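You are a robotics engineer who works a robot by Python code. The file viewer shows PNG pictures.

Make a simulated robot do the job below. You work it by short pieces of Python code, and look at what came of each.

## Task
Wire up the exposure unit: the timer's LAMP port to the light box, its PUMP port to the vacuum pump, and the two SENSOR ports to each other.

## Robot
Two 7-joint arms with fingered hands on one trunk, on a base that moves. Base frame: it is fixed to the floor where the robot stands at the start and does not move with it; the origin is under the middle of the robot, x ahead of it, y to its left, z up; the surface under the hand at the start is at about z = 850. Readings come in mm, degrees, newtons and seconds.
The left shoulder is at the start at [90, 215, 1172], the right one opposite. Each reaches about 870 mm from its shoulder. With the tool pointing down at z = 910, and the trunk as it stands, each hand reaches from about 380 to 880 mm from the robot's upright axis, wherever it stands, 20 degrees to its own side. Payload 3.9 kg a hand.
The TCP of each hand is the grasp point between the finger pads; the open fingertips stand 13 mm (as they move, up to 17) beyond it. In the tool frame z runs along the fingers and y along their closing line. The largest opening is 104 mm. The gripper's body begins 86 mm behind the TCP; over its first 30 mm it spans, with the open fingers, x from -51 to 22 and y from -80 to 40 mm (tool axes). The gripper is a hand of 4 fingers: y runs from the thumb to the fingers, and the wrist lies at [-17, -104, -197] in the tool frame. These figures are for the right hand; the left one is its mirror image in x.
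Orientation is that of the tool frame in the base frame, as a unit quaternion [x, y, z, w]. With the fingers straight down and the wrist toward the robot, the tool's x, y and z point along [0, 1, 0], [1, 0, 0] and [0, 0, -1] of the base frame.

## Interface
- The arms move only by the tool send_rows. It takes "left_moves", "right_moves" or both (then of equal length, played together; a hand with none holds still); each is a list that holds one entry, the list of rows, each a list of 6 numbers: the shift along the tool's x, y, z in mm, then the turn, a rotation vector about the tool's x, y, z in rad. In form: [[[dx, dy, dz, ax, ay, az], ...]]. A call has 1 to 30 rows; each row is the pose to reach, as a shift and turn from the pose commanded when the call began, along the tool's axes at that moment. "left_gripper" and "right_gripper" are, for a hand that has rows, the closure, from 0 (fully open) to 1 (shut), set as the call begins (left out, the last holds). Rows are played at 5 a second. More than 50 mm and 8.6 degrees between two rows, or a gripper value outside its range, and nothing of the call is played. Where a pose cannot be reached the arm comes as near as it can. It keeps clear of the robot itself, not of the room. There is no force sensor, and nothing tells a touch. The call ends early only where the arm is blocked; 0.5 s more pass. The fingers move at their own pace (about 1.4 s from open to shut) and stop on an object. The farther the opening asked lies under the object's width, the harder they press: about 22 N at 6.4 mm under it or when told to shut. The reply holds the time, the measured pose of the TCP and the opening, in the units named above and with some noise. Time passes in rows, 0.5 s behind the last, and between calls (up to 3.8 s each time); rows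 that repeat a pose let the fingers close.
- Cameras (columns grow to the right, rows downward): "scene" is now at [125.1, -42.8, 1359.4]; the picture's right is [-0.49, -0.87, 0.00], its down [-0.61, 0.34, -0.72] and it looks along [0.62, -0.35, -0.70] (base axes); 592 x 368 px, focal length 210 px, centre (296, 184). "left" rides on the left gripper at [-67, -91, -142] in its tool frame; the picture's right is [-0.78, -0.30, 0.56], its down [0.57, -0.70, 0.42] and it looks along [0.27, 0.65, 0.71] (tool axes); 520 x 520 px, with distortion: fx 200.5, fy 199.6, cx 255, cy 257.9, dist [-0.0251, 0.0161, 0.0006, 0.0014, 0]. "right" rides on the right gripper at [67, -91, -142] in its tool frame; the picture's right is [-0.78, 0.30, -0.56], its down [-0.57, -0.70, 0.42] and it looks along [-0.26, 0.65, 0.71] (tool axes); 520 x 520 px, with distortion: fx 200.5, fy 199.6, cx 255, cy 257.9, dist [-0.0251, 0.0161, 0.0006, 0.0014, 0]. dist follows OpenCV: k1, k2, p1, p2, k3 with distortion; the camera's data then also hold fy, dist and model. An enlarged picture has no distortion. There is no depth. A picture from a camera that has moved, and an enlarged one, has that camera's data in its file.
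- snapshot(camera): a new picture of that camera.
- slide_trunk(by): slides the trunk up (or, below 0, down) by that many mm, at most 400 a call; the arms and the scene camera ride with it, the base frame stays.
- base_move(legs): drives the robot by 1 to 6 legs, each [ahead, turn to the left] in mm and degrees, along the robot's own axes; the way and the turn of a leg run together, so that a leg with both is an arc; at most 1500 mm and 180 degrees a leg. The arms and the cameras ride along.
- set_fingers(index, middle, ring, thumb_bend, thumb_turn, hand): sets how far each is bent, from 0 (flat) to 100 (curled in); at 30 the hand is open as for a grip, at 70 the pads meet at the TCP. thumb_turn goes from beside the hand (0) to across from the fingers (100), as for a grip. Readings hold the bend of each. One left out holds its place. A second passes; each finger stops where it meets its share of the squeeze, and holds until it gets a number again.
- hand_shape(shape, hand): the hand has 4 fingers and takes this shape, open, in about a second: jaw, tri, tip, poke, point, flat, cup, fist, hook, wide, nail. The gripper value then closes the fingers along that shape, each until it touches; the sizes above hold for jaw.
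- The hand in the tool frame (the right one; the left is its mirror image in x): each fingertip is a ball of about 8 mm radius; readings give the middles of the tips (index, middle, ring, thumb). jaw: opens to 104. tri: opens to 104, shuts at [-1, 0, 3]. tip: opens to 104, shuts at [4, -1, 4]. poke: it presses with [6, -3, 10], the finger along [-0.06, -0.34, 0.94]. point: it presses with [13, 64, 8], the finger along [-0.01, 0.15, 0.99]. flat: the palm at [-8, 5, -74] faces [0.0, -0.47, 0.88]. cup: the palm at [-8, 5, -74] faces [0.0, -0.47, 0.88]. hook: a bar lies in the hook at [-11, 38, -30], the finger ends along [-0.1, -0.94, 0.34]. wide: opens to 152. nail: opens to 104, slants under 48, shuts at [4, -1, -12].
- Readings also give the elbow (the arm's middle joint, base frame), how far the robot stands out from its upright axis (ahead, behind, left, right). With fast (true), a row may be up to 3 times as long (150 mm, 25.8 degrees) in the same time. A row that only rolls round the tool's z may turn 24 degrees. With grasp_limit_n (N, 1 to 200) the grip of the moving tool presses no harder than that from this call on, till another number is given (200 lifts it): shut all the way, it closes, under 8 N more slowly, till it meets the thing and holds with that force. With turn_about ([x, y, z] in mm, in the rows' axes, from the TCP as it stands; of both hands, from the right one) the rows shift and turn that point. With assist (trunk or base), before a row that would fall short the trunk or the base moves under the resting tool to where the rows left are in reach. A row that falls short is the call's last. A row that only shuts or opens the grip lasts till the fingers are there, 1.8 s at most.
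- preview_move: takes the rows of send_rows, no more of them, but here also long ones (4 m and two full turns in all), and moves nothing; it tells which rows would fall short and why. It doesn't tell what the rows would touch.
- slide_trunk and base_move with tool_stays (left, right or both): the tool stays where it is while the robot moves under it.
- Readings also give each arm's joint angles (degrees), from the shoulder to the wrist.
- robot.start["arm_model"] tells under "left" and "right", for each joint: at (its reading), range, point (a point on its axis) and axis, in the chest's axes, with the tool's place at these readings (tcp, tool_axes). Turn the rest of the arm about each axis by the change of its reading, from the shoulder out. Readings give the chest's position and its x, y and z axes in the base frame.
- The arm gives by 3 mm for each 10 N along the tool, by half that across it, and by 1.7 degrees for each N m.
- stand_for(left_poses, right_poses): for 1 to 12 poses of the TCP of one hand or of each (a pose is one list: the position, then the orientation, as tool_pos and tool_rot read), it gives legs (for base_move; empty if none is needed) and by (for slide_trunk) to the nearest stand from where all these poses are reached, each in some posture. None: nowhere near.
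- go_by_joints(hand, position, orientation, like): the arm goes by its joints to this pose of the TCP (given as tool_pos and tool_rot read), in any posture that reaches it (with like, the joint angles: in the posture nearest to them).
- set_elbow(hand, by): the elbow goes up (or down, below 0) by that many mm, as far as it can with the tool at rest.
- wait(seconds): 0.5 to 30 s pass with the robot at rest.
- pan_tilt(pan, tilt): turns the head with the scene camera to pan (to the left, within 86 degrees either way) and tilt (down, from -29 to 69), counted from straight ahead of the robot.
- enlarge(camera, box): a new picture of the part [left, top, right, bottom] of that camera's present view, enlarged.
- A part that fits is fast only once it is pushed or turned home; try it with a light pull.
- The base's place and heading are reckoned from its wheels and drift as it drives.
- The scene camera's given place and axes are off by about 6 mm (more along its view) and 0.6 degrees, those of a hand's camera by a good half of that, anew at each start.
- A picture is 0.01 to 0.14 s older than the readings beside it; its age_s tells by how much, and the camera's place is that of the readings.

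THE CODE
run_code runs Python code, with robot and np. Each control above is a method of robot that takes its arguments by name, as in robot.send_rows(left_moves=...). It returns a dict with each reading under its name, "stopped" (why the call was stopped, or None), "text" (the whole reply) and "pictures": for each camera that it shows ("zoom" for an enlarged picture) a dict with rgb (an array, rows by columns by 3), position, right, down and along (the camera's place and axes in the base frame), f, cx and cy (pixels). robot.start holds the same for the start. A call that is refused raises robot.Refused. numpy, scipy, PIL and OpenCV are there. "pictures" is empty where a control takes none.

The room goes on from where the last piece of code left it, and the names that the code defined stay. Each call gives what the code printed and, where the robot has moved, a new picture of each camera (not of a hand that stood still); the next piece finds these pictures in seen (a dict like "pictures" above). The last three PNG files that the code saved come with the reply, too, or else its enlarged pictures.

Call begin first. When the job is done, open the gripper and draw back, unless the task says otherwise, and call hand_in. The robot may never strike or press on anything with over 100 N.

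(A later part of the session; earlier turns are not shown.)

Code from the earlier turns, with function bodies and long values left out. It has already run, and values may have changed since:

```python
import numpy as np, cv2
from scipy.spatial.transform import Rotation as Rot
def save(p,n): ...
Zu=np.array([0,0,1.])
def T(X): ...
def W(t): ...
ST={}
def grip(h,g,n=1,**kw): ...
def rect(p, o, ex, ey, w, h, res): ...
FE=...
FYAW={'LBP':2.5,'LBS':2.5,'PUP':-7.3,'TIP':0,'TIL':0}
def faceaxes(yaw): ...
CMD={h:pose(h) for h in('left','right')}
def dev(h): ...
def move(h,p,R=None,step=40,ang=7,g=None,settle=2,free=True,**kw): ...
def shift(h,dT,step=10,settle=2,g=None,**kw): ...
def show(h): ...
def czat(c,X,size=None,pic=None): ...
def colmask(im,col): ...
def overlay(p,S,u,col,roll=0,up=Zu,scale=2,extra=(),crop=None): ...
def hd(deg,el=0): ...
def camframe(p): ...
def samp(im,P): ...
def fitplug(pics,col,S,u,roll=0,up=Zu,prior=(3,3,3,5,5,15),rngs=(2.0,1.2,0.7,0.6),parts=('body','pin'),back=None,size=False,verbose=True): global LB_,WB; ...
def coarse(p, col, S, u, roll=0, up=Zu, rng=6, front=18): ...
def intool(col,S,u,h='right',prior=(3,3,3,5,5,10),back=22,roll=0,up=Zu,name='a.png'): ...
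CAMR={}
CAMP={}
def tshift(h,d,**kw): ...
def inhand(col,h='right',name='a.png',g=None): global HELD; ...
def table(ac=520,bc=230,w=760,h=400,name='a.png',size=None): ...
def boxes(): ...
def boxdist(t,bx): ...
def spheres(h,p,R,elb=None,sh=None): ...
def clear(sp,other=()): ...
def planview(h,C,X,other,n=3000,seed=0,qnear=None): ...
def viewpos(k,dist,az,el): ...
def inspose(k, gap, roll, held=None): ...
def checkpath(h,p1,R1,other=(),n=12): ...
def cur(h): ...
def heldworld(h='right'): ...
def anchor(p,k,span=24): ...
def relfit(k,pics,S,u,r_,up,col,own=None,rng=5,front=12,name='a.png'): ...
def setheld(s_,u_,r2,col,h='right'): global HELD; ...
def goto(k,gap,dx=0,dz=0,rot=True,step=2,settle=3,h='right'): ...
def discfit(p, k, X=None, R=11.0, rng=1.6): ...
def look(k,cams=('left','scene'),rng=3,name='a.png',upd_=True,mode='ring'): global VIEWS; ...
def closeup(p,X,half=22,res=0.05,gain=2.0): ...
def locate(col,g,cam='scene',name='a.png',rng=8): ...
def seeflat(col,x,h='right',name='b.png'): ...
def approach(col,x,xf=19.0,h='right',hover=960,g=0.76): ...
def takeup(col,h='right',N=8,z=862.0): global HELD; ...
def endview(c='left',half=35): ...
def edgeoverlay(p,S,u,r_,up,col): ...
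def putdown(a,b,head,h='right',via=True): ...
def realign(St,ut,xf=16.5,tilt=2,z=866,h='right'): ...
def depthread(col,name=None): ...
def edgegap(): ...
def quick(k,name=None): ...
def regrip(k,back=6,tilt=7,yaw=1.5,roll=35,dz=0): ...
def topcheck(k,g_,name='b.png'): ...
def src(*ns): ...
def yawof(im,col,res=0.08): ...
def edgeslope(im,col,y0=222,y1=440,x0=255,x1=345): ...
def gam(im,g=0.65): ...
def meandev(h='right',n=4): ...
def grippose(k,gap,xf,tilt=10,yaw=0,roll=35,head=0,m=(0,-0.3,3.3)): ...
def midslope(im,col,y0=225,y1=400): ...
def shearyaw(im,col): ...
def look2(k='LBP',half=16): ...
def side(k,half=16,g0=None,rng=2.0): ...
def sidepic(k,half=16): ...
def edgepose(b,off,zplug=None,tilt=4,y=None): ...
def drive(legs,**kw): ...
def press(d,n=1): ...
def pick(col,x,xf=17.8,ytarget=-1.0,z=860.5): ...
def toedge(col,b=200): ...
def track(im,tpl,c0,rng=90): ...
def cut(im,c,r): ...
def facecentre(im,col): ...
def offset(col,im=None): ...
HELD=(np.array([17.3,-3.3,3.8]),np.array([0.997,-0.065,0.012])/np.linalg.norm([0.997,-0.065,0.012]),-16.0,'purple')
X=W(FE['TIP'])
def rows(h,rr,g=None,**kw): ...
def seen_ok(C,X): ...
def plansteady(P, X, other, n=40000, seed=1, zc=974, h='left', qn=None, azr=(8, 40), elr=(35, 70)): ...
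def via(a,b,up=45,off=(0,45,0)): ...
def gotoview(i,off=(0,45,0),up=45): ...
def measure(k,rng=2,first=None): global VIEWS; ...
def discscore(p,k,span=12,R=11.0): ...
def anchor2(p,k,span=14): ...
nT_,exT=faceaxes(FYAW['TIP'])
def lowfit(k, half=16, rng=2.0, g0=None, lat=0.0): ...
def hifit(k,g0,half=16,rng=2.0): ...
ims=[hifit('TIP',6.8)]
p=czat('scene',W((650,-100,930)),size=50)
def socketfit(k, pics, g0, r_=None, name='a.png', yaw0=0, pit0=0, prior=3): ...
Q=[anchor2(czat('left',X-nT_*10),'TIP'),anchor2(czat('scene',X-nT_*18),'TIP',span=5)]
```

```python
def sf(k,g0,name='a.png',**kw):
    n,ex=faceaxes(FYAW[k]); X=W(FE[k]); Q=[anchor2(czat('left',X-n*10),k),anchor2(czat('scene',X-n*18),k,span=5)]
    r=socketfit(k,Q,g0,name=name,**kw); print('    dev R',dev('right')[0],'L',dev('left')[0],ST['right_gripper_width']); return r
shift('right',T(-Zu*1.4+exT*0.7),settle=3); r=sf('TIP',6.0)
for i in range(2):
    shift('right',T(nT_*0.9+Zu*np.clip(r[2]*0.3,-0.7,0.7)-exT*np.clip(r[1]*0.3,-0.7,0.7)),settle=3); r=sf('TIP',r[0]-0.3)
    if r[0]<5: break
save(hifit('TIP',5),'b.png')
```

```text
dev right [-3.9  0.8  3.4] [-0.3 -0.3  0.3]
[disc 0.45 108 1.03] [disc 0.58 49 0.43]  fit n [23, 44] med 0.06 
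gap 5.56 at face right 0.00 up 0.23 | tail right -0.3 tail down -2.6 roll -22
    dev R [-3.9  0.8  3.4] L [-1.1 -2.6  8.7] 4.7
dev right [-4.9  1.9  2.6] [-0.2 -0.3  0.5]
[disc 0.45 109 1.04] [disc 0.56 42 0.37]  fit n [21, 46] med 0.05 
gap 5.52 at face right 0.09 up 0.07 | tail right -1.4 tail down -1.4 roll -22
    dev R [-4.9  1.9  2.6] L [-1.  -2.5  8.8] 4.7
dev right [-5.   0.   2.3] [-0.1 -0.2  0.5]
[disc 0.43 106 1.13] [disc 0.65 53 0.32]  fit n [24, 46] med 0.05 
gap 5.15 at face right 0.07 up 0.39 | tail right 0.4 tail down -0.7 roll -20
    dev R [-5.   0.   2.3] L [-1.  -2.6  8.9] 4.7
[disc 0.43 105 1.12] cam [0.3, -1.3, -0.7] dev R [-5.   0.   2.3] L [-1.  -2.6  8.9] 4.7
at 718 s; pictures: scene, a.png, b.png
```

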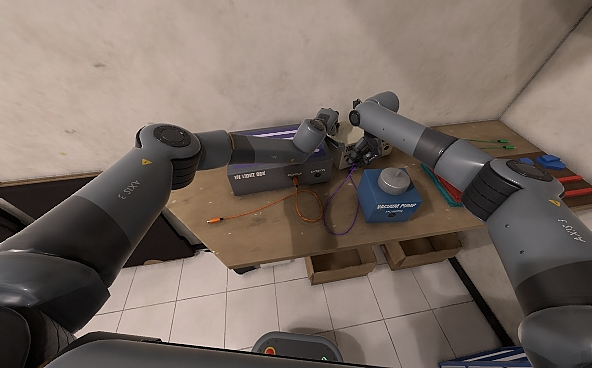

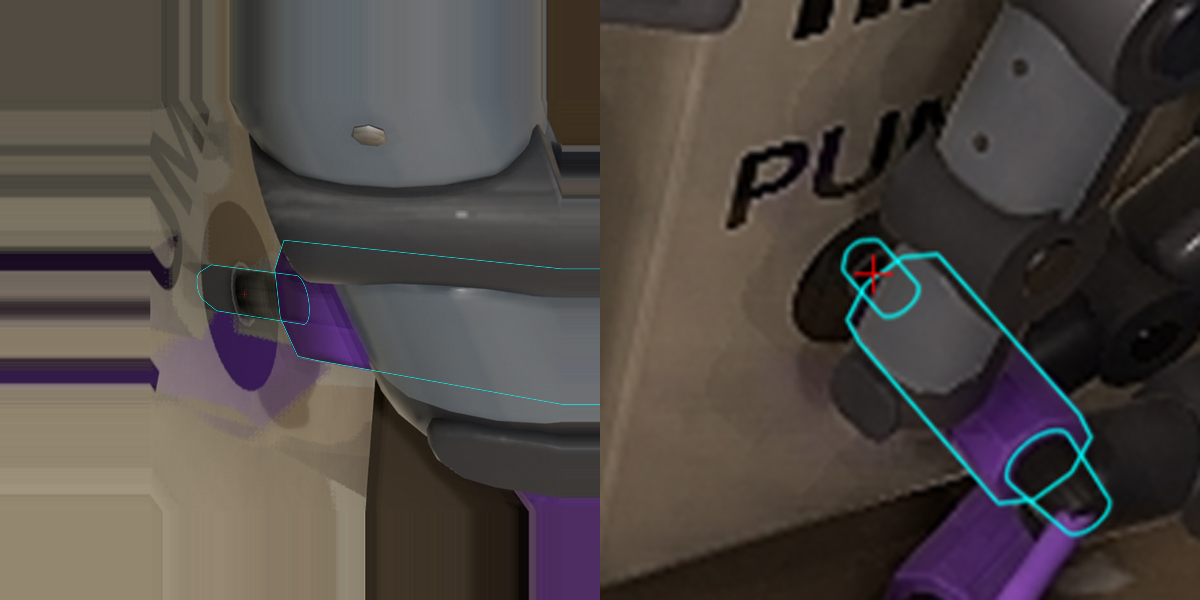

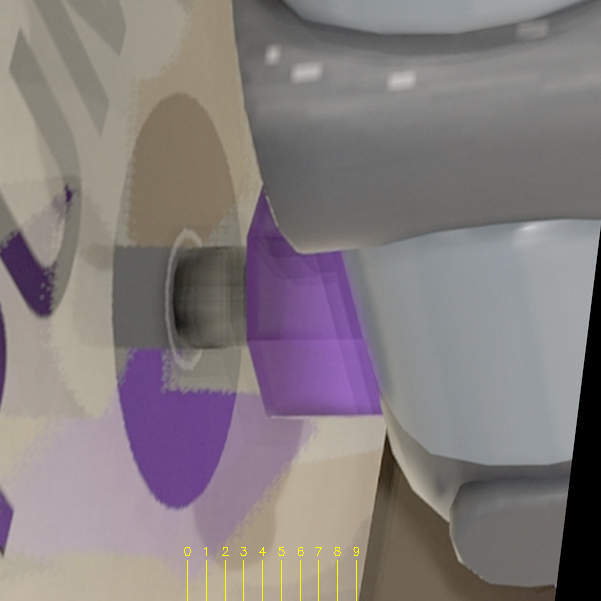

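```python
shift('right',T(-nT_*4.0+Zu*0.5),step=1.5,settle=3); r=sf('TIP',5.2,name=None)
grip('right',0.79,n=5); r=sf('TIP',5.2,name='a.png')
def leanback(deg=8,back=0.5,out=0.5):
    p,R=CMD['right']; St,ut=HELD[:2]; mid=np.array([0,-2.0,4.0]); Xm=p+R@mid; R2=R@Rot.from_euler('y',deg,degrees=True).as_matrix()
    move('right',Xm-R@ut*back-R[:,2]*out-R2@mid,R2,ang=2,settle=3,free=False)
leanback(8)
t=topcheck('TIP',5.2,'b.png'); print(shearyaw(t,'purple')); inh=czat('right',X-nT_*20)
p=czat('scene',X-nT_*18); save(cv2.resize(gam(p['rgb'],0.7)[60:310,150:450],None,fx=3,fy=3,interpolation=cv2.INTER_CUBIC),'c.png')
```

```text
dev right [-0.5  1.8  4.1] [-0.2 -0.4  0.3]
[disc 0.41 105 0.87] [disc 0.58 45 0.46]  fit n [21, 47] med 0.05 
gap 4.93 at face right 0.17 up 0.17 | tail right -1.5 tail down -1.6 roll -22
    dev R [-0.5  1.8  4.1] L [-1.2 -2.5  8.6] 4.8
[disc 0.28 62 1.01] [disc 0.33 29 0.38]  fit n [10, 59] med 0.07 
gap 5.32 at face right -0.97 up 2.25 | tail right -0.0 tail down 0.4 roll -23
    dev R [0.5 0.7 0.3] L [-1.2 -2.5  8.6] 21.0
-0.8
at 725 s; pictures: scene, right, a.png, b.png, c.png
```

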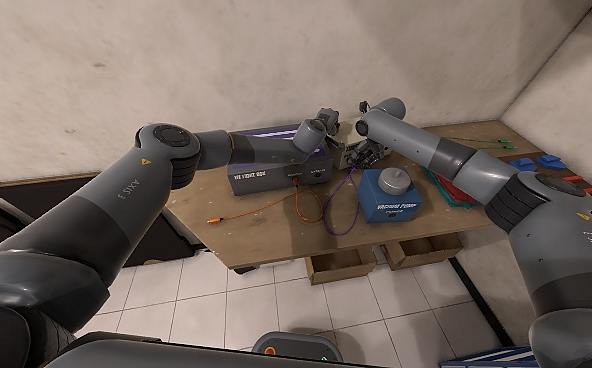

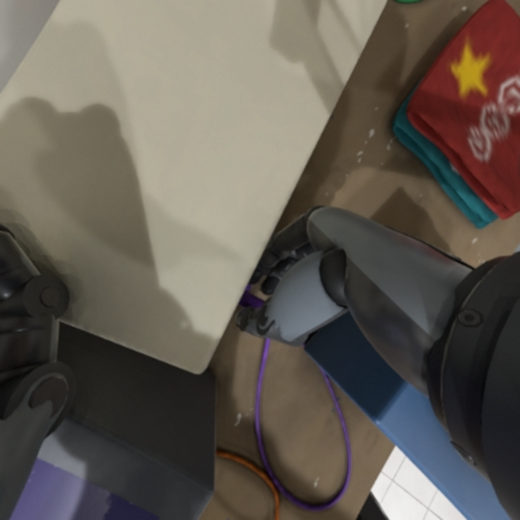

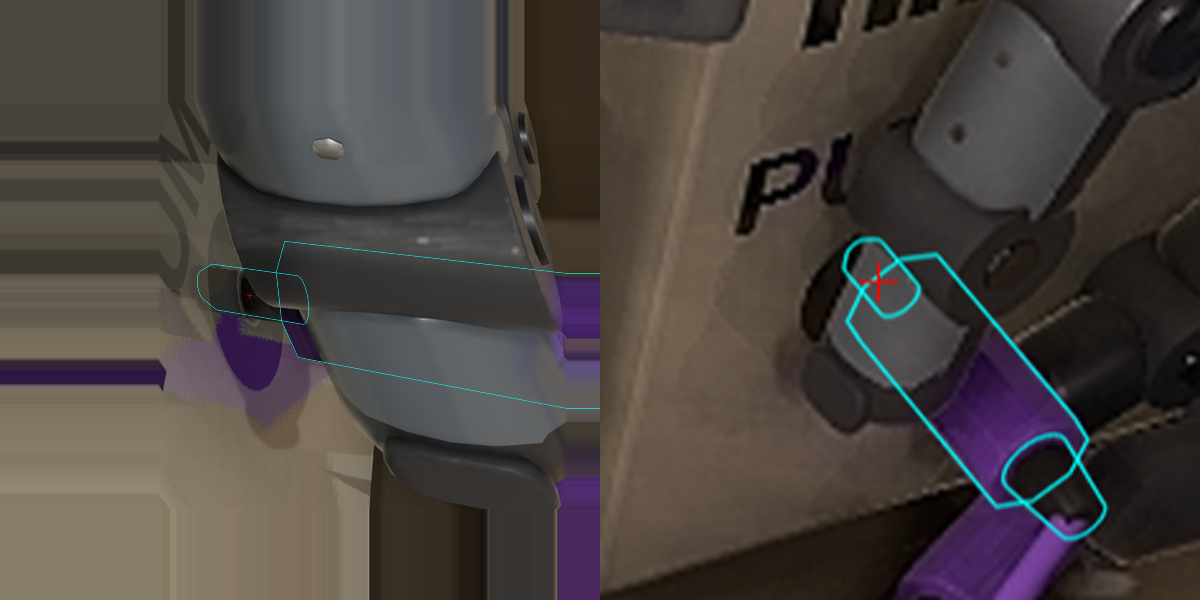

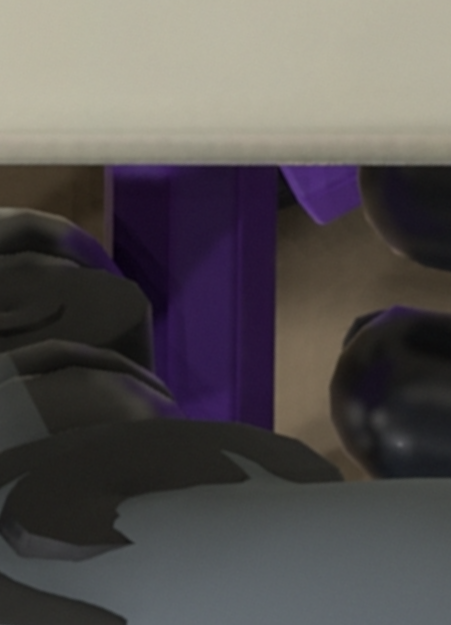

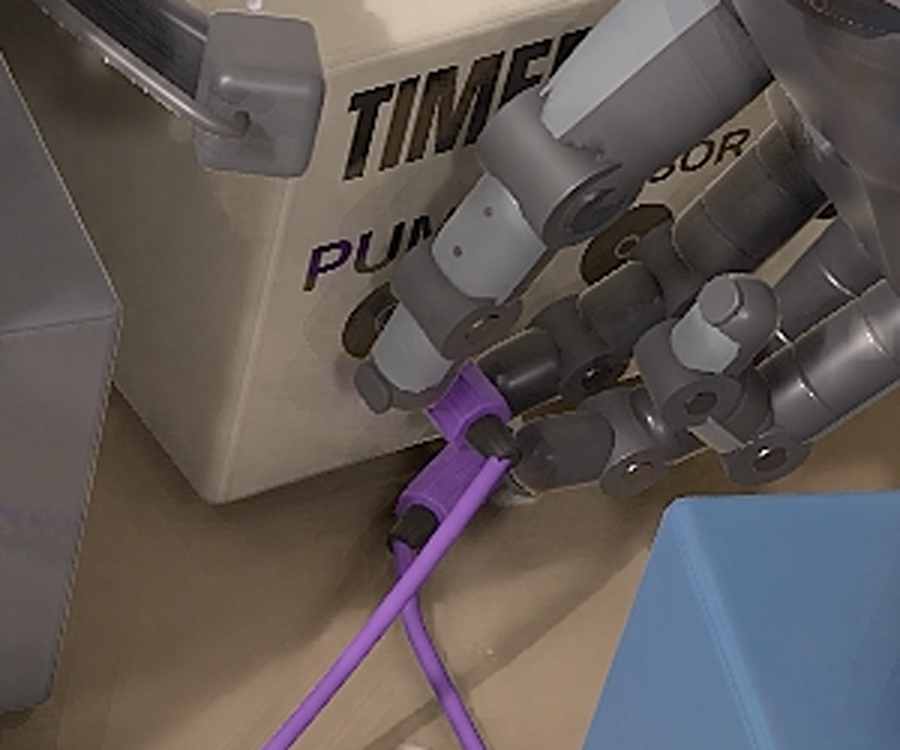

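```python
def ownray(k,g,y0=None):
    # the plug's axis as the hand's own camera sees it, at the pinch
    n,ex=faceaxes(FYAW[k]); S=W(FE[k])-n*g; col=HELD[3]; pc=czat('right',S-n*15); im=rect(pc,S-n*18,ex,-n,36,50,0.08); m=colmask(im,col)>0.5
    c,Rc=camframe(pc); Rt=Rc@CAMR['right'].T; pt=c-Rt@CAMP['right']; return im,pc,Rt,pt
def pinchdepth(k,g,xr,yr=300):
    im,pc,Rt,pt=ownray(k,g); n,ex=faceaxes(FYAW[k]); P=W(FE[k])-n*(g+18)+ex*((xr-225)*0.08-6.75)-n*(yr-312)*0.08; t=Rt.T@(P-pt); d=t-CAMP['right']
    ft=np.array(ST['right_fingertips']); y0=(ft[:2,1].mean()+ft[3,1])/2; o=t+d*(y0-t[1])/d[1]; print('plug axis point in tool',t,'at pad middle',o,'tips',ft[[0,1,3]].tolist()); return o
def redge(im,col,y0,y1):
    m=colmask(im,col)[y0:y1,200:380]>0.5; xs=[200+np.nonzero(r)[0].max() for r in m if r.any()]; return float(np.median(xs))
shift('right',T(Zu*2.2-exT*1.0),settle=3)
t=topcheck('TIP',5.2,'b.png'); xr=redge(t,'purple',270,300); print(xr); pinchdepth('TIP',5.2,xr,285)
grip('right',1.0,n=8,grasp_limit_n=4); print(dev('right'))
t2=topcheck('TIP',5.2,'b.png'); xr=redge(t2,'purple',270,300); print(xr,shearyaw(t2,'purple')); pinchdepth('TIP',5.2,xr,285)
save(np.hstack([t,t2]),'b.png'); r=sf('TIP',5.2)
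```

```text
277.0
plug axis point in tool [ 1.7 -3.2  8.2] at pad middle [-0.3 -0.5 12.7] tips [[8.0, 19.0, 4.2], [-11.2, 18.6, 3.8], [-0.1, -19.8, 2.5]]
(array([-2.1, -0.8,  0.6]), array([-0.1, -0.1,  0.2]))
366.5 1.8
plug axis point in tool [2.8 2.7 4.1] at pad middle [ 6. -2. -3.] tips [[8.5, 9.6, 4.0], [-11.4, 13.1, 3.6], [-0.8, -15.3, 3.0]]
[disc 0.43 106 1.01] [disc 0.66 52 0.55]  fit n [41, 48] med 0.06 
gap 5.33 at face right 0.19 up -0.18 | tail right -0.6 tail down 0.6 roll -20
    dev R [-2.1 -0.8  0.6] L [-1.2 -2.2  8.4] 7.2
at 728 s; pictures: scene, right, b.png, a.png
```

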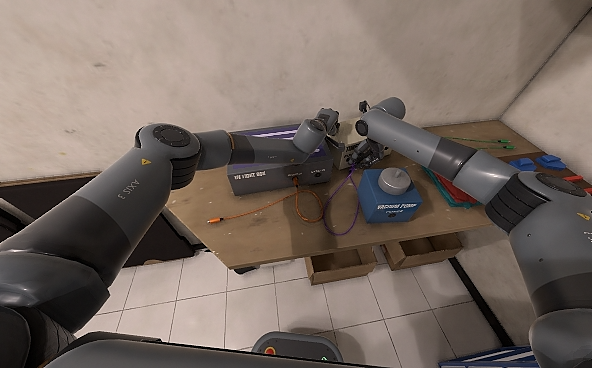

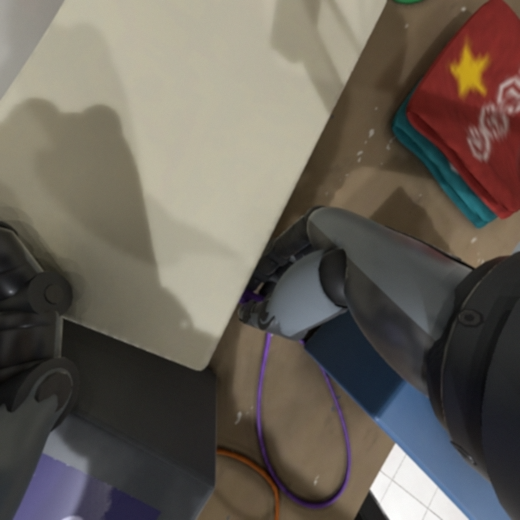

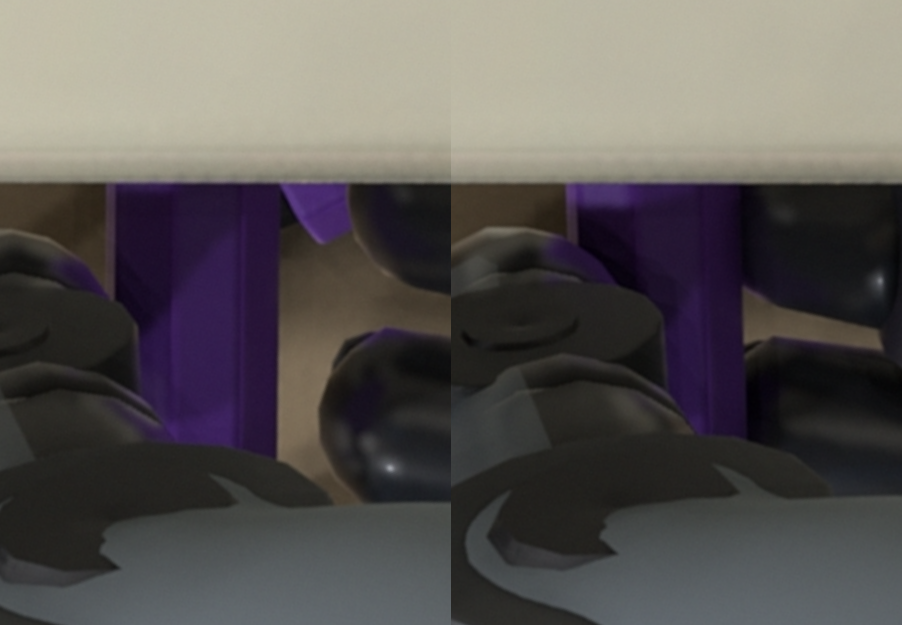

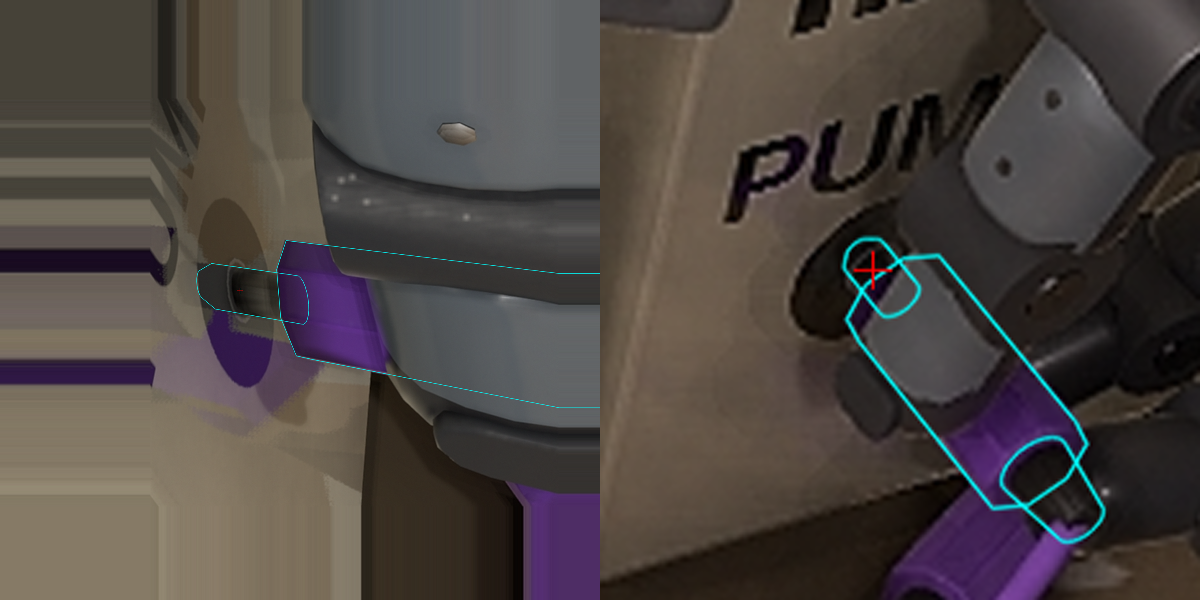

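```python
def redge(im,col,y0=None,y1=None):
    f=cv2.GaussianBlur(im.astype(np.float32),(0,0),1.2); s={'purple':f[...,2]-f[...,1],'orange':f[...,0]-f[...,2],'green':f[...,1]-f[...,0]}[col]
    if y0 is None: y0,y1=290,400
    g=-np.gradient(s[y0:y1].mean(0)); return 240+int(np.argmax(g[240:350]))
print(redge(t,'purple'),redge(t2,'purple'))
grip('right',0.82,n=4); tshift('right',(0,0.3,1.7),settle=3)
grip('right',1.0,n=7,grasp_limit_n=5); print(dev('right'))
t2=topcheck('TIP',5.2,'b.png'); xr=redge(t2,'purple'); print(xr,shearyaw(t2,'purple')); o=pinchdepth('TIP',5.2,xr,320)
r=sf('TIP',5.2)
```

```text
277 292
(array([-1. ,  1.3,  1.6]), array([-0.1, -0.1,  0.3]))
291 2.2
plug axis point in tool [-1.8 -1.9  3.8] at pad middle [-2.7 -0.8  5.7] tips [[7.8, 11.3, 4.7], [-10.8, 13.7, 4.1], [0.2, -14.0, 4.2]]
[disc 0.41 105 1.01] [disc 0.60 43 0.60]  fit n [30, 41] med 0.06 
gap 5.60 at face right 0.05 up 0.00 | tail right -0.5 tail down 1.8 roll -20
    dev R [-1.   1.3  1.6] L [-1.2 -2.5  8.6] 5.6
at 732 s; pictures: scene, b.png, a.png
```

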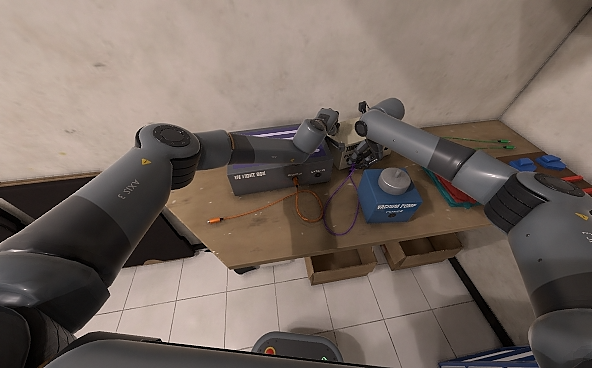

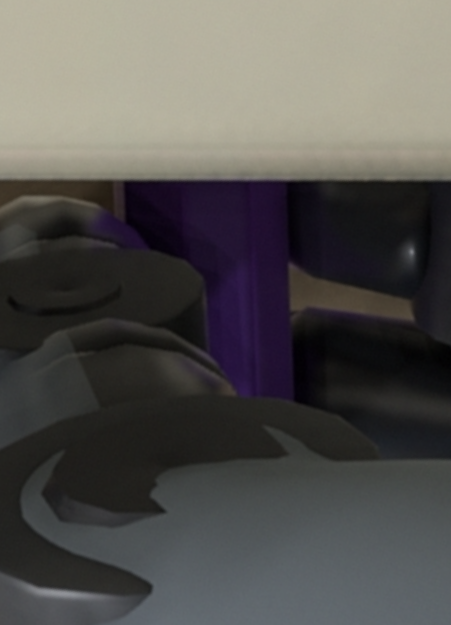

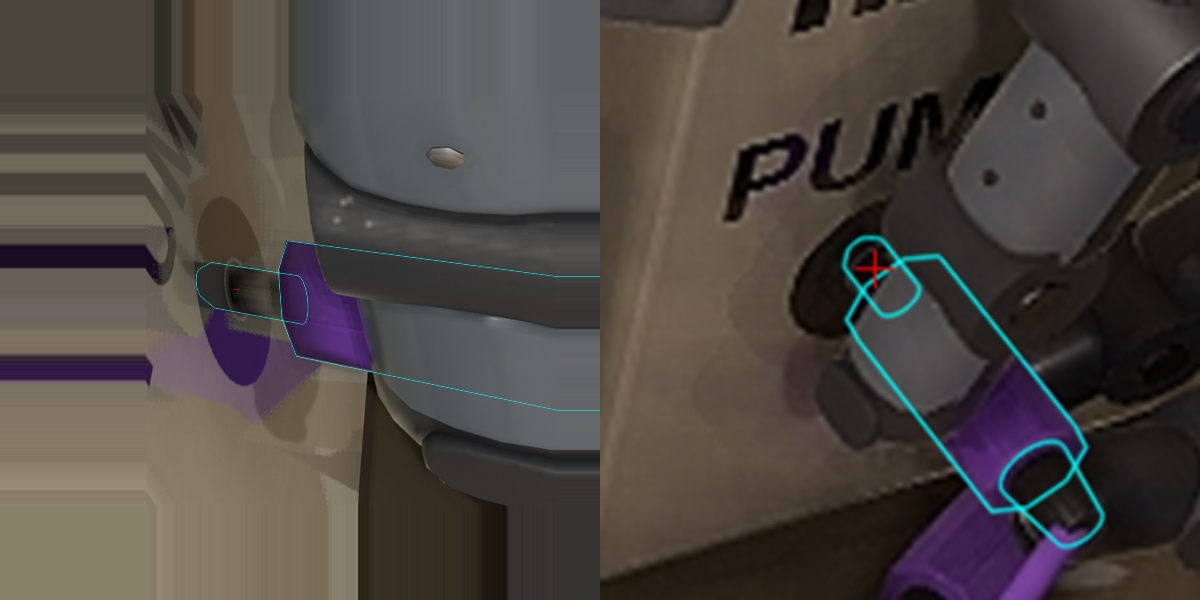

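```python
def state(k,g0,name='a.png'):
    r=sf(k,g0,name=name); t=topcheck(k,r[0],'b.png'); y=shearyaw(t,HELD[3]); print('    own yaw',y,ST['right_fingertips'][:2],ST['right_fingertips'][3]); return r[0],y,r[2],t
shift('right',T(Zu*0.6-exT*0.5),settle=2)
for N in (10,200): rows('right',[[0]*6]*3,None,grasp_limit_n=N)
s=state('TIP',5.5); ts=[s[3]]
for i in range(5):
    shift('right',T(nT_*1.2+Zu*np.clip(s[2]*0.2,-0.4,0.4)-exT*np.clip(s[1]*0.2,-0.4,0.4)),settle=3); s=state('TIP',s[0]-0.3); ts.append(s[3])
    if s[0]<3: break
save(np.hstack(ts[-4:]),'b.png'); save(hifit('TIP',5),'c.png')
```

```text
[disc 0.42 107 1.13] [disc 0.65 51 0.52]  fit n [35, 48] med 0.07 
gap 5.63 at face right 0.06 up 0.20 | tail right -0.3 tail down 0.3 roll -20
    dev R [-2.   1.1  0.7] L [-1.2 -2.4  8.5] 6.3
    own yaw 2.0 [[8.0, 11.0, 3.8], [-10.8, 13.7, 4.1]] [-0.3, -12.6, 2.5]
[disc 0.42 108 1.06] [disc 0.64 53 0.49]  fit n [35, 47] med 0.05 
gap 5.53 at face right 0.23 up -0.18 | tail right -0.6 tail down 0.5 roll -20
    dev R [-2.8  0.8  0.4] L [-1.3 -2.5  8.5] 6.3
    own yaw 1.6 [[8.0, 11.0, 3.8], [-10.8, 13.7, 4.1]] [-1.4, -12.4, 3.6]
[disc 0.42 108 1.03] [disc 0.63 54 0.39]  fit n [32, 44] med 0.06 
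gap 5.49 at face right 0.32 up -0.33 | tail right -0.7 tail down 0.6 roll -20
    dev R [-2.1 -0.4  0.6] L [-1.1 -2.1  8.5] 6.4
    own yaw 1.6 [[8.0, 11.0, 3.8], [-10.8, 13.7, 4.1]] [-1.4, -12.4, 3.6]
[disc 0.43 106 0.99] [disc 0.60 51 0.37]  fit n [32, 46] med 0.06 
gap 5.36 at face right 0.18 up -0.10 | tail right -0.6 tail down 0.5 roll -21
    dev R [-3.  -0.8  0.7] L [-1.2 -2.2  8.5] 6.4
    own yaw 1.6 [[8.0, 11.0, 3.8], [-10.8, 13.7, 4.1]] [-1.4, -12.4, 3.6]
dev right [-3.9 -1.6  0.8] [-0.2  0.1  0.2]
[disc 0.43 104 0.95] [disc 0.62 51 0.35]  fit n [32, 45] med 0.05 
gap 5.24 at face right 0.14 up -0.01 | tail right 0.1 tail down 0.2 roll -20
    dev R [-3.9 -1.6  0.8] L [-1.4 -2.3  8.6] 6.1
    own yaw 2.0 [[8.0, 11.0, 3.8], [-10.8, 13.7, 4.1]] [-1.4, -12.4, 3.6]
dev right [-5.7 -1.8  0.6] [-0.2  0.2  0.3]
[disc 0.41 101 0.99] [disc 0.64 50 0.35]  fit n [29, 46] med 0.05 
gap 4.77 at face right 0.18 up -0.04 | tail right -0.0 tail down 0.0 roll -21
    dev R [-5.7 -1.8  0.6] L [-1.4 -2.5  8.6] 6.1
    own yaw 2.0 [[8.0, 11.0, 3.8], [-10.8, 13.7, 4.1]] [-0.1, -12.0, 2.7]
[disc 0.41 99 0.98] cam [0.3, -1.4, -0.8] dev R [-5.7 -1.8  0.6] L [-1.4 -2.5  8.6] 6.1
at 739 s; pictures: scene, a.png, b.png, c.png
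```

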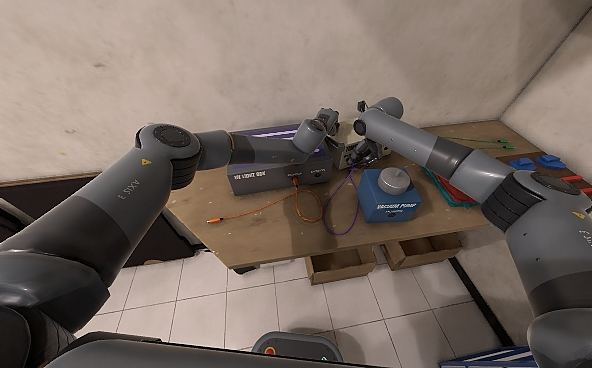

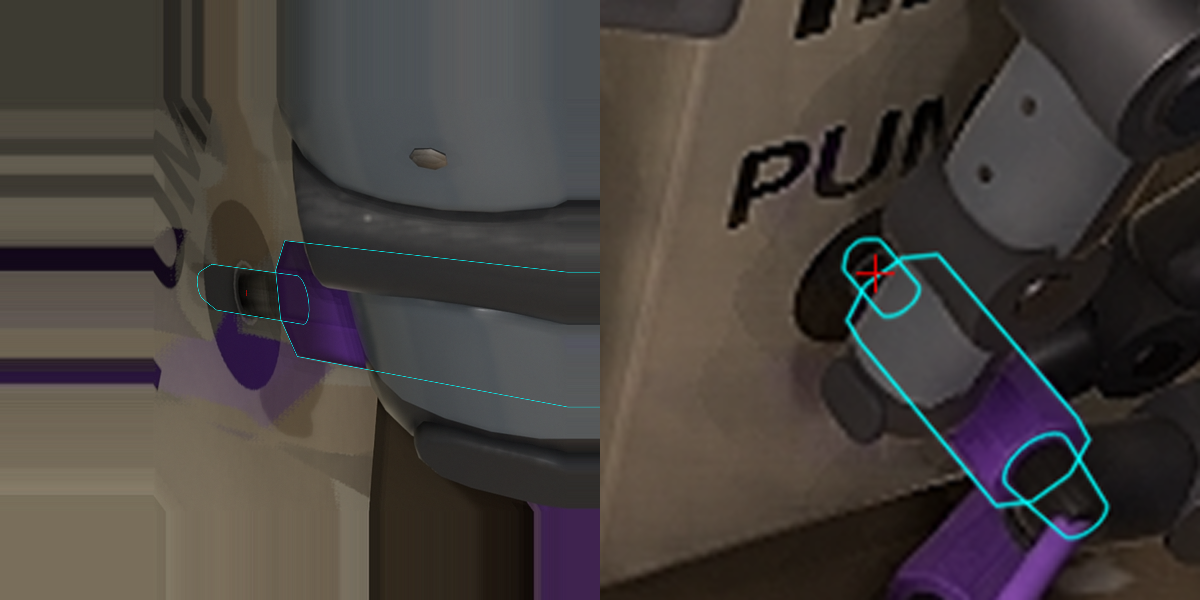

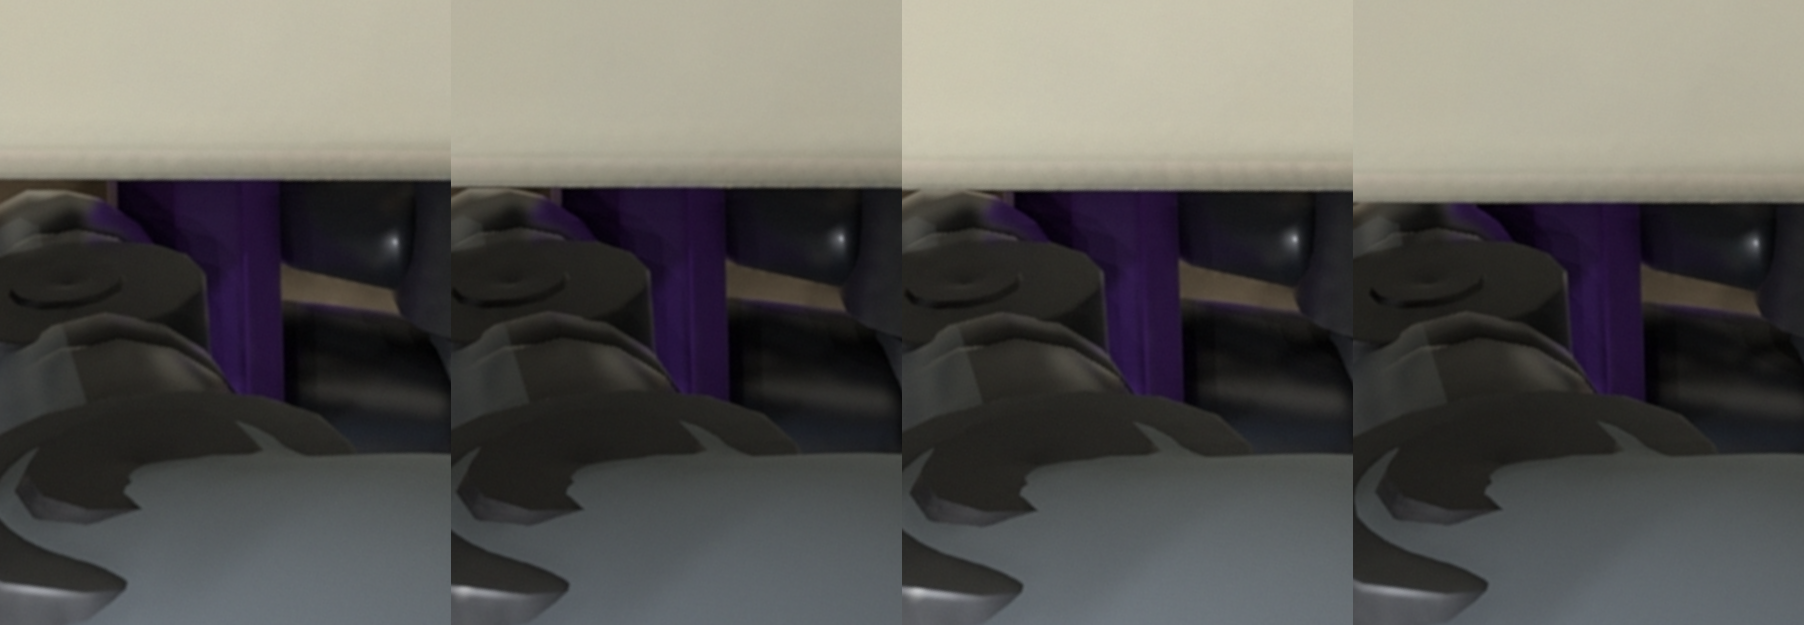

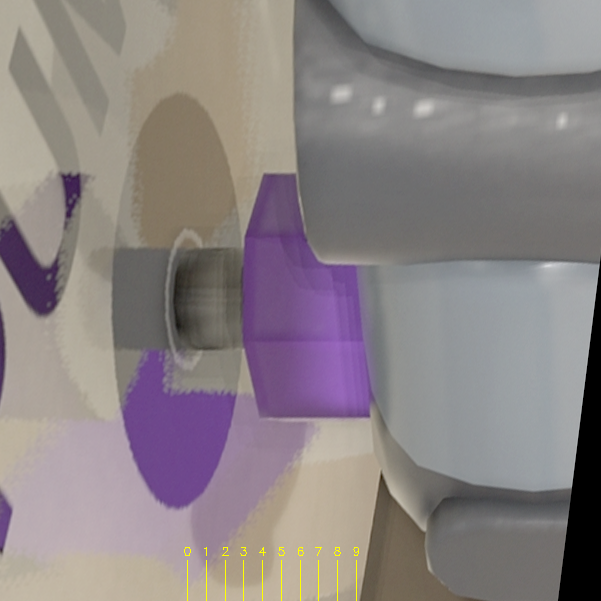

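```python
ims=[]
for i in range(6):
    shift('right',T(nT_*1.1+Zu*np.clip(s[2]*0.15,-0.3,0.3)-exT*0.15),settle=3); ims.append(hifit('TIP',5))
    try: s=state('TIP',max(s[0]-0.4,0.5),name=None)
    except Exception as e: print(e)
    if -dev('right')[0]@T(nT_)>9.0 or s[0]<2.5: break
save(np.hstack([i[:,:450] for i in ims[-4:]]),'a.png')
```

```text
dev right [-5.8 -1.1  0.1] [-0.2  0.3  0.2]
[disc 0.40 90 0.96] cam [0.4, -1.6, -1.0] dev R [-5.8 -1.1  0.1] L [-1.5 -2.3  8.7] 6.1
[disc 0.39 92 0.95] [disc 0.61 45 0.51]  fit n [24, 47] med 0.07 
gap 4.10 at face right 0.17 up -0.09 | tail right -0.5 tail down 0.3 roll -20
    dev R [-5.8 -1.1  0.1] L [-1.5 -2.3  8.7] 6.1
    own yaw 1.8 [[8.0, 11.0, 3.8], [-10.8, 13.7, 4.1]] [-1.1, -11.7, 2.6]
dev right [-3.9 -1.6 -0.6] [-0.2  0.1  0.2]
[disc 0.45 60 0.90] cam [0.4, -1.6, -0.9] dev R [-3.9 -1.6 -0.6] L [-1.4 -2.   8.5] 6.1
[disc 0.45 60 0.89] [disc 0.44 31 0.51]  fit n [4, 49] med 0.08 
gap 3.58 at face right 0.21 up 0.28 | tail right -1.6 tail down 1.3 roll -22
    dev R [-3.9 -1.6 -0.6] L [-1.4 -2.   8.5] 6.1
    own yaw 1.4 [[8.0, 11.0, 3.8], [-10.8, 13.7, 4.1]] [-0.3, -12.0, 3.1]
dev right [-4.4 -2.2 -0.5] [-0.2  0.1  0.2]
[disc 0.43 62 0.81] cam [0.4, -1.6, -0.9] dev R [-4.4 -2.2 -0.5] L [-1.4 -2.2  8.7] 6.1
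[disc 0.44 59 0.81] [disc 0.47 39 0.54]  fit n [20, 54] med 0.07 
gap 0.59 at face right 0.33 up -0.01 | tail right -1.1 tail down 0.6 roll -21
    dev R [-4.4 -2.2 -0.5] L [-1.4 -2.2  8.7] 6.1
    own yaw 1.6 [[8.0, 11.0, 3.8], [-10.8, 13.7, 4.1]] [-0.3, -12.0, 3.1]
at 742 s; pictures: scene, right, b.png, a.png
```

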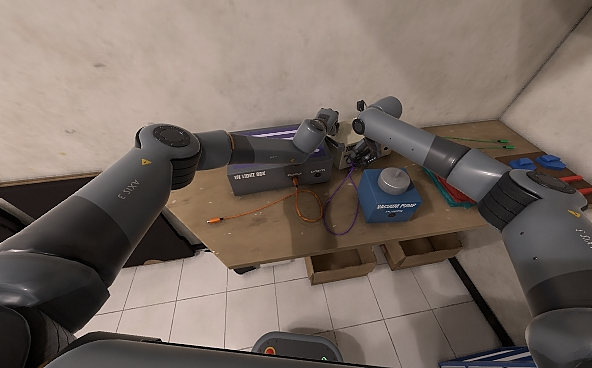

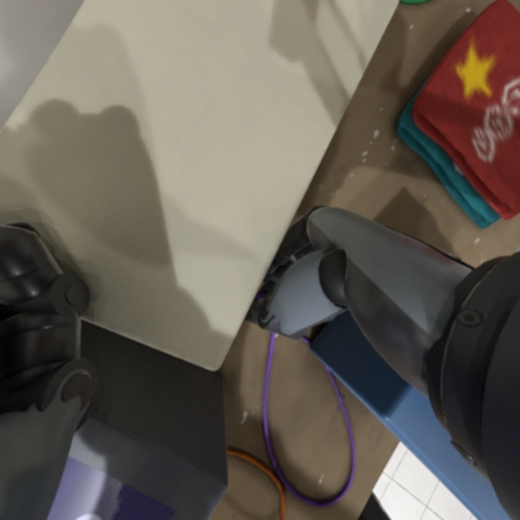

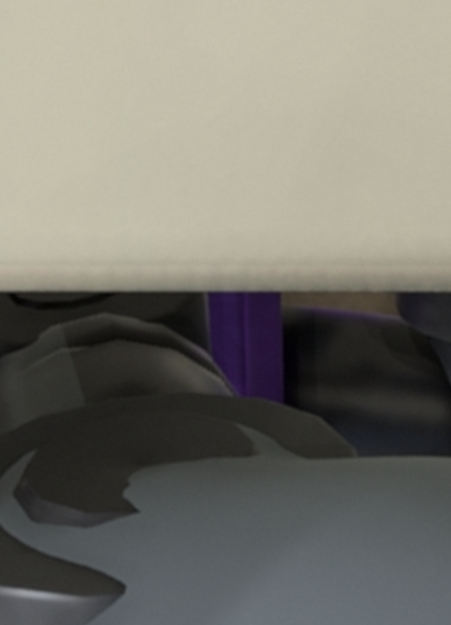

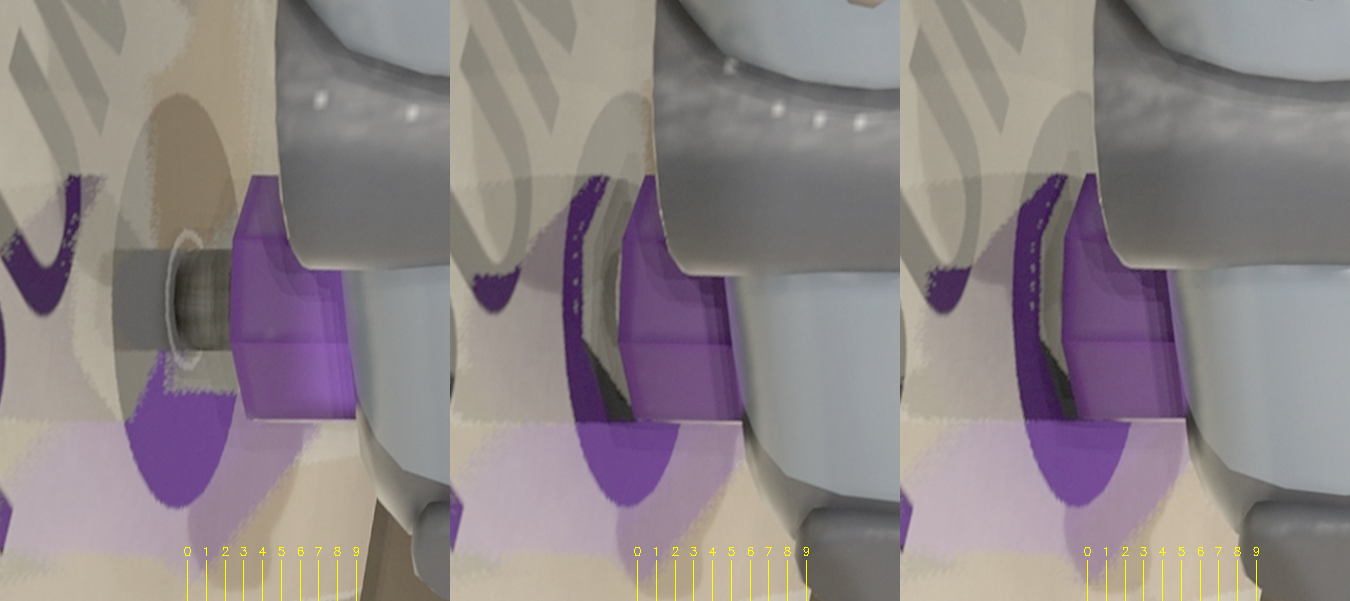

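```python
ims=[]
for i in range(3):
    shift('right',T(nT_*0.9),settle=3); ims.append(hifit('TIP',0))
    if -dev('right')[0]@T(nT_)>7.0: break
save(np.hstack([i[:,:450] for i in ims[-4:]]),'a.png')
```

```text
dev right [-4.4 -1.3 -1.5] [-0.2  0.2  0.3]
[disc 0.42 62 0.90] cam [0.4, -1.6, -0.9] dev R [-4.4 -1.3 -1.5] L [-1.3 -2.1  8.7] 6.1
dev right [-5.2 -1.4 -1.5] [-0.2  0.2  0.3]
[disc 0.42 60 0.86] cam [0.4, -1.6, -0.8] dev R [-5.2 -1.4 -1.5] L [-1.4 -0.2  9.6] 5.9
dev right [-5.7 -1.9 -1.5] [-0.1  0.4  0.3]
[disc 0.43 65 1.01] cam [0.2, -0.9, 0.7] dev R [-5.7 -1.9 -1.5] L [-1.6 -0.1  9.8] 5.0
at 745 s; pictures: scene, a.png
```

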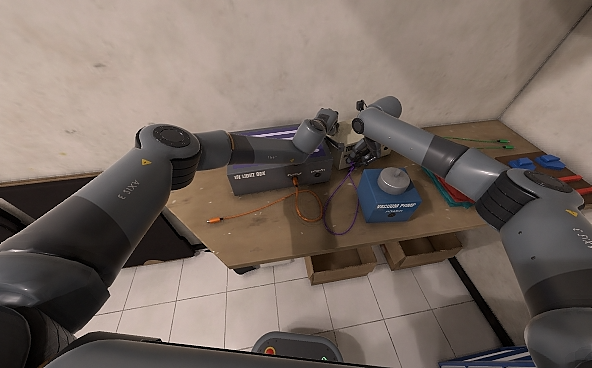

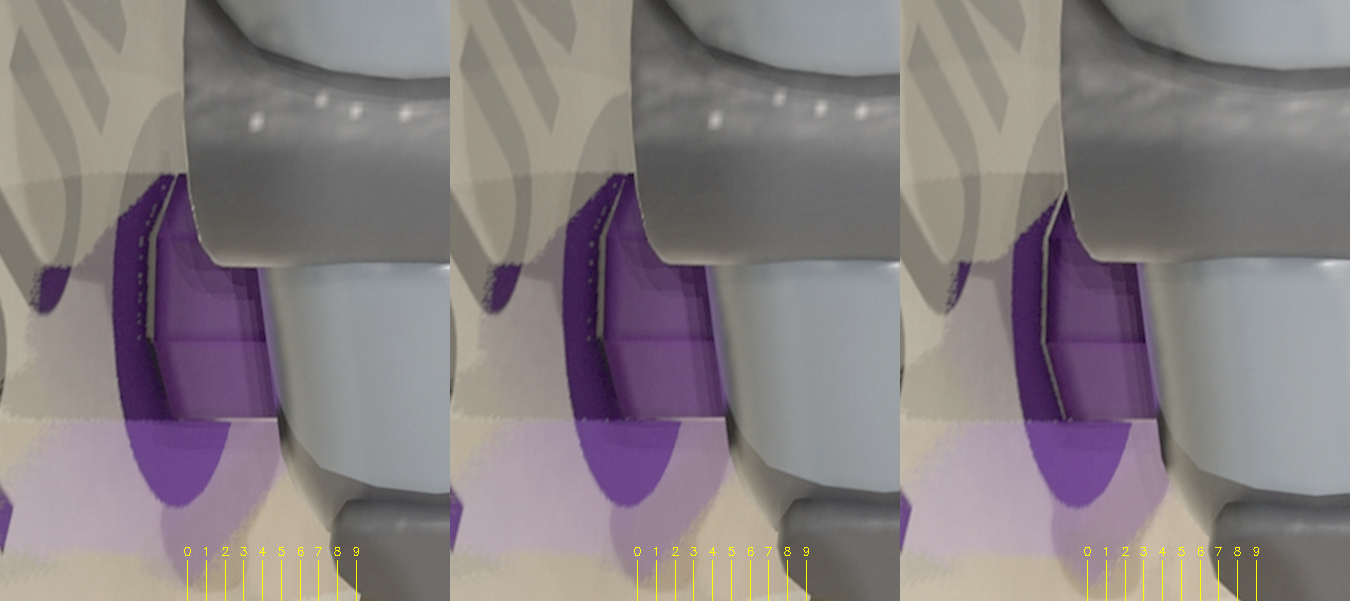

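```python
shift('right',T(-nT_*4.8-Zu*0.5),step=1.5,settle=3); ims=[hifit('TIP',0)]
shift('right',T(-nT_*2.4),step=1.5,settle=3); ims.append(hifit('TIP',0))
shift('right',T(nT_*2.0),step=1.5,settle=2)
grip('right',0.79,n=5)
shift('left',(0,0,14),step=4,settle=1)
R=CMD['right'][1]; move('right',CMD['right'][0]-R[:,2]*25-nT_*3,None,step=8,settle=2); ims.append(hifit('TIP',0))
save(np.hstack([i[:,:450] for i in ims]),'a.png')
shift('left',(-10,60,70),step=20,settle=0)
move('right',CMD['right'][0]+Zu*110-nT_*10,None,step=20,settle=2)
move('left',W((560,520,1130)),None,step=35,settle=2)
show('left'); show('right')
table(540,100,860,460,name='b.png')
```

```text
[disc 0.42 62 1.00] cam [0.2, -0.9, 0.6] dev R [-1.9 -0.8 -0.9] L [-1.7 -0.2  9.8] 4.8
[disc 0.40 61 0.73] cam [0.7, -3.0, -1.5] dev R [-0.2 -0.9  0.4] L [-1.7 -0.2  9.7] 4.8
[disc 0.57 94 0.87] cam [0.8, -3.3, -4.2] dev R [-1.3  1.2 -0.3] L [ 0.5 -0.7 -1.2] 20.8
left T [ 560.3  520.4 1128.2] x [0.537, 0.843, 0.028] z [0.474, -0.274, -0.837] w 96.1 q [112.9, 145.5, -128.2, 123.1, -40.0, 21.4, 118.4] elb [  68.4  720.6 1243.5]
right T [ 618.2  -83.2 1030.1] x [0.989, 0.073, 0.128] z [0.062, 0.582, -0.811] w 20.7 q [73.1, 51.4, -60.6, 80.1, 80.8, -89.0, 113.0] elb [ 232.1 -189.7 1217.1]
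at 761 s; pictures: scene, right, left, a.png, b.png
```

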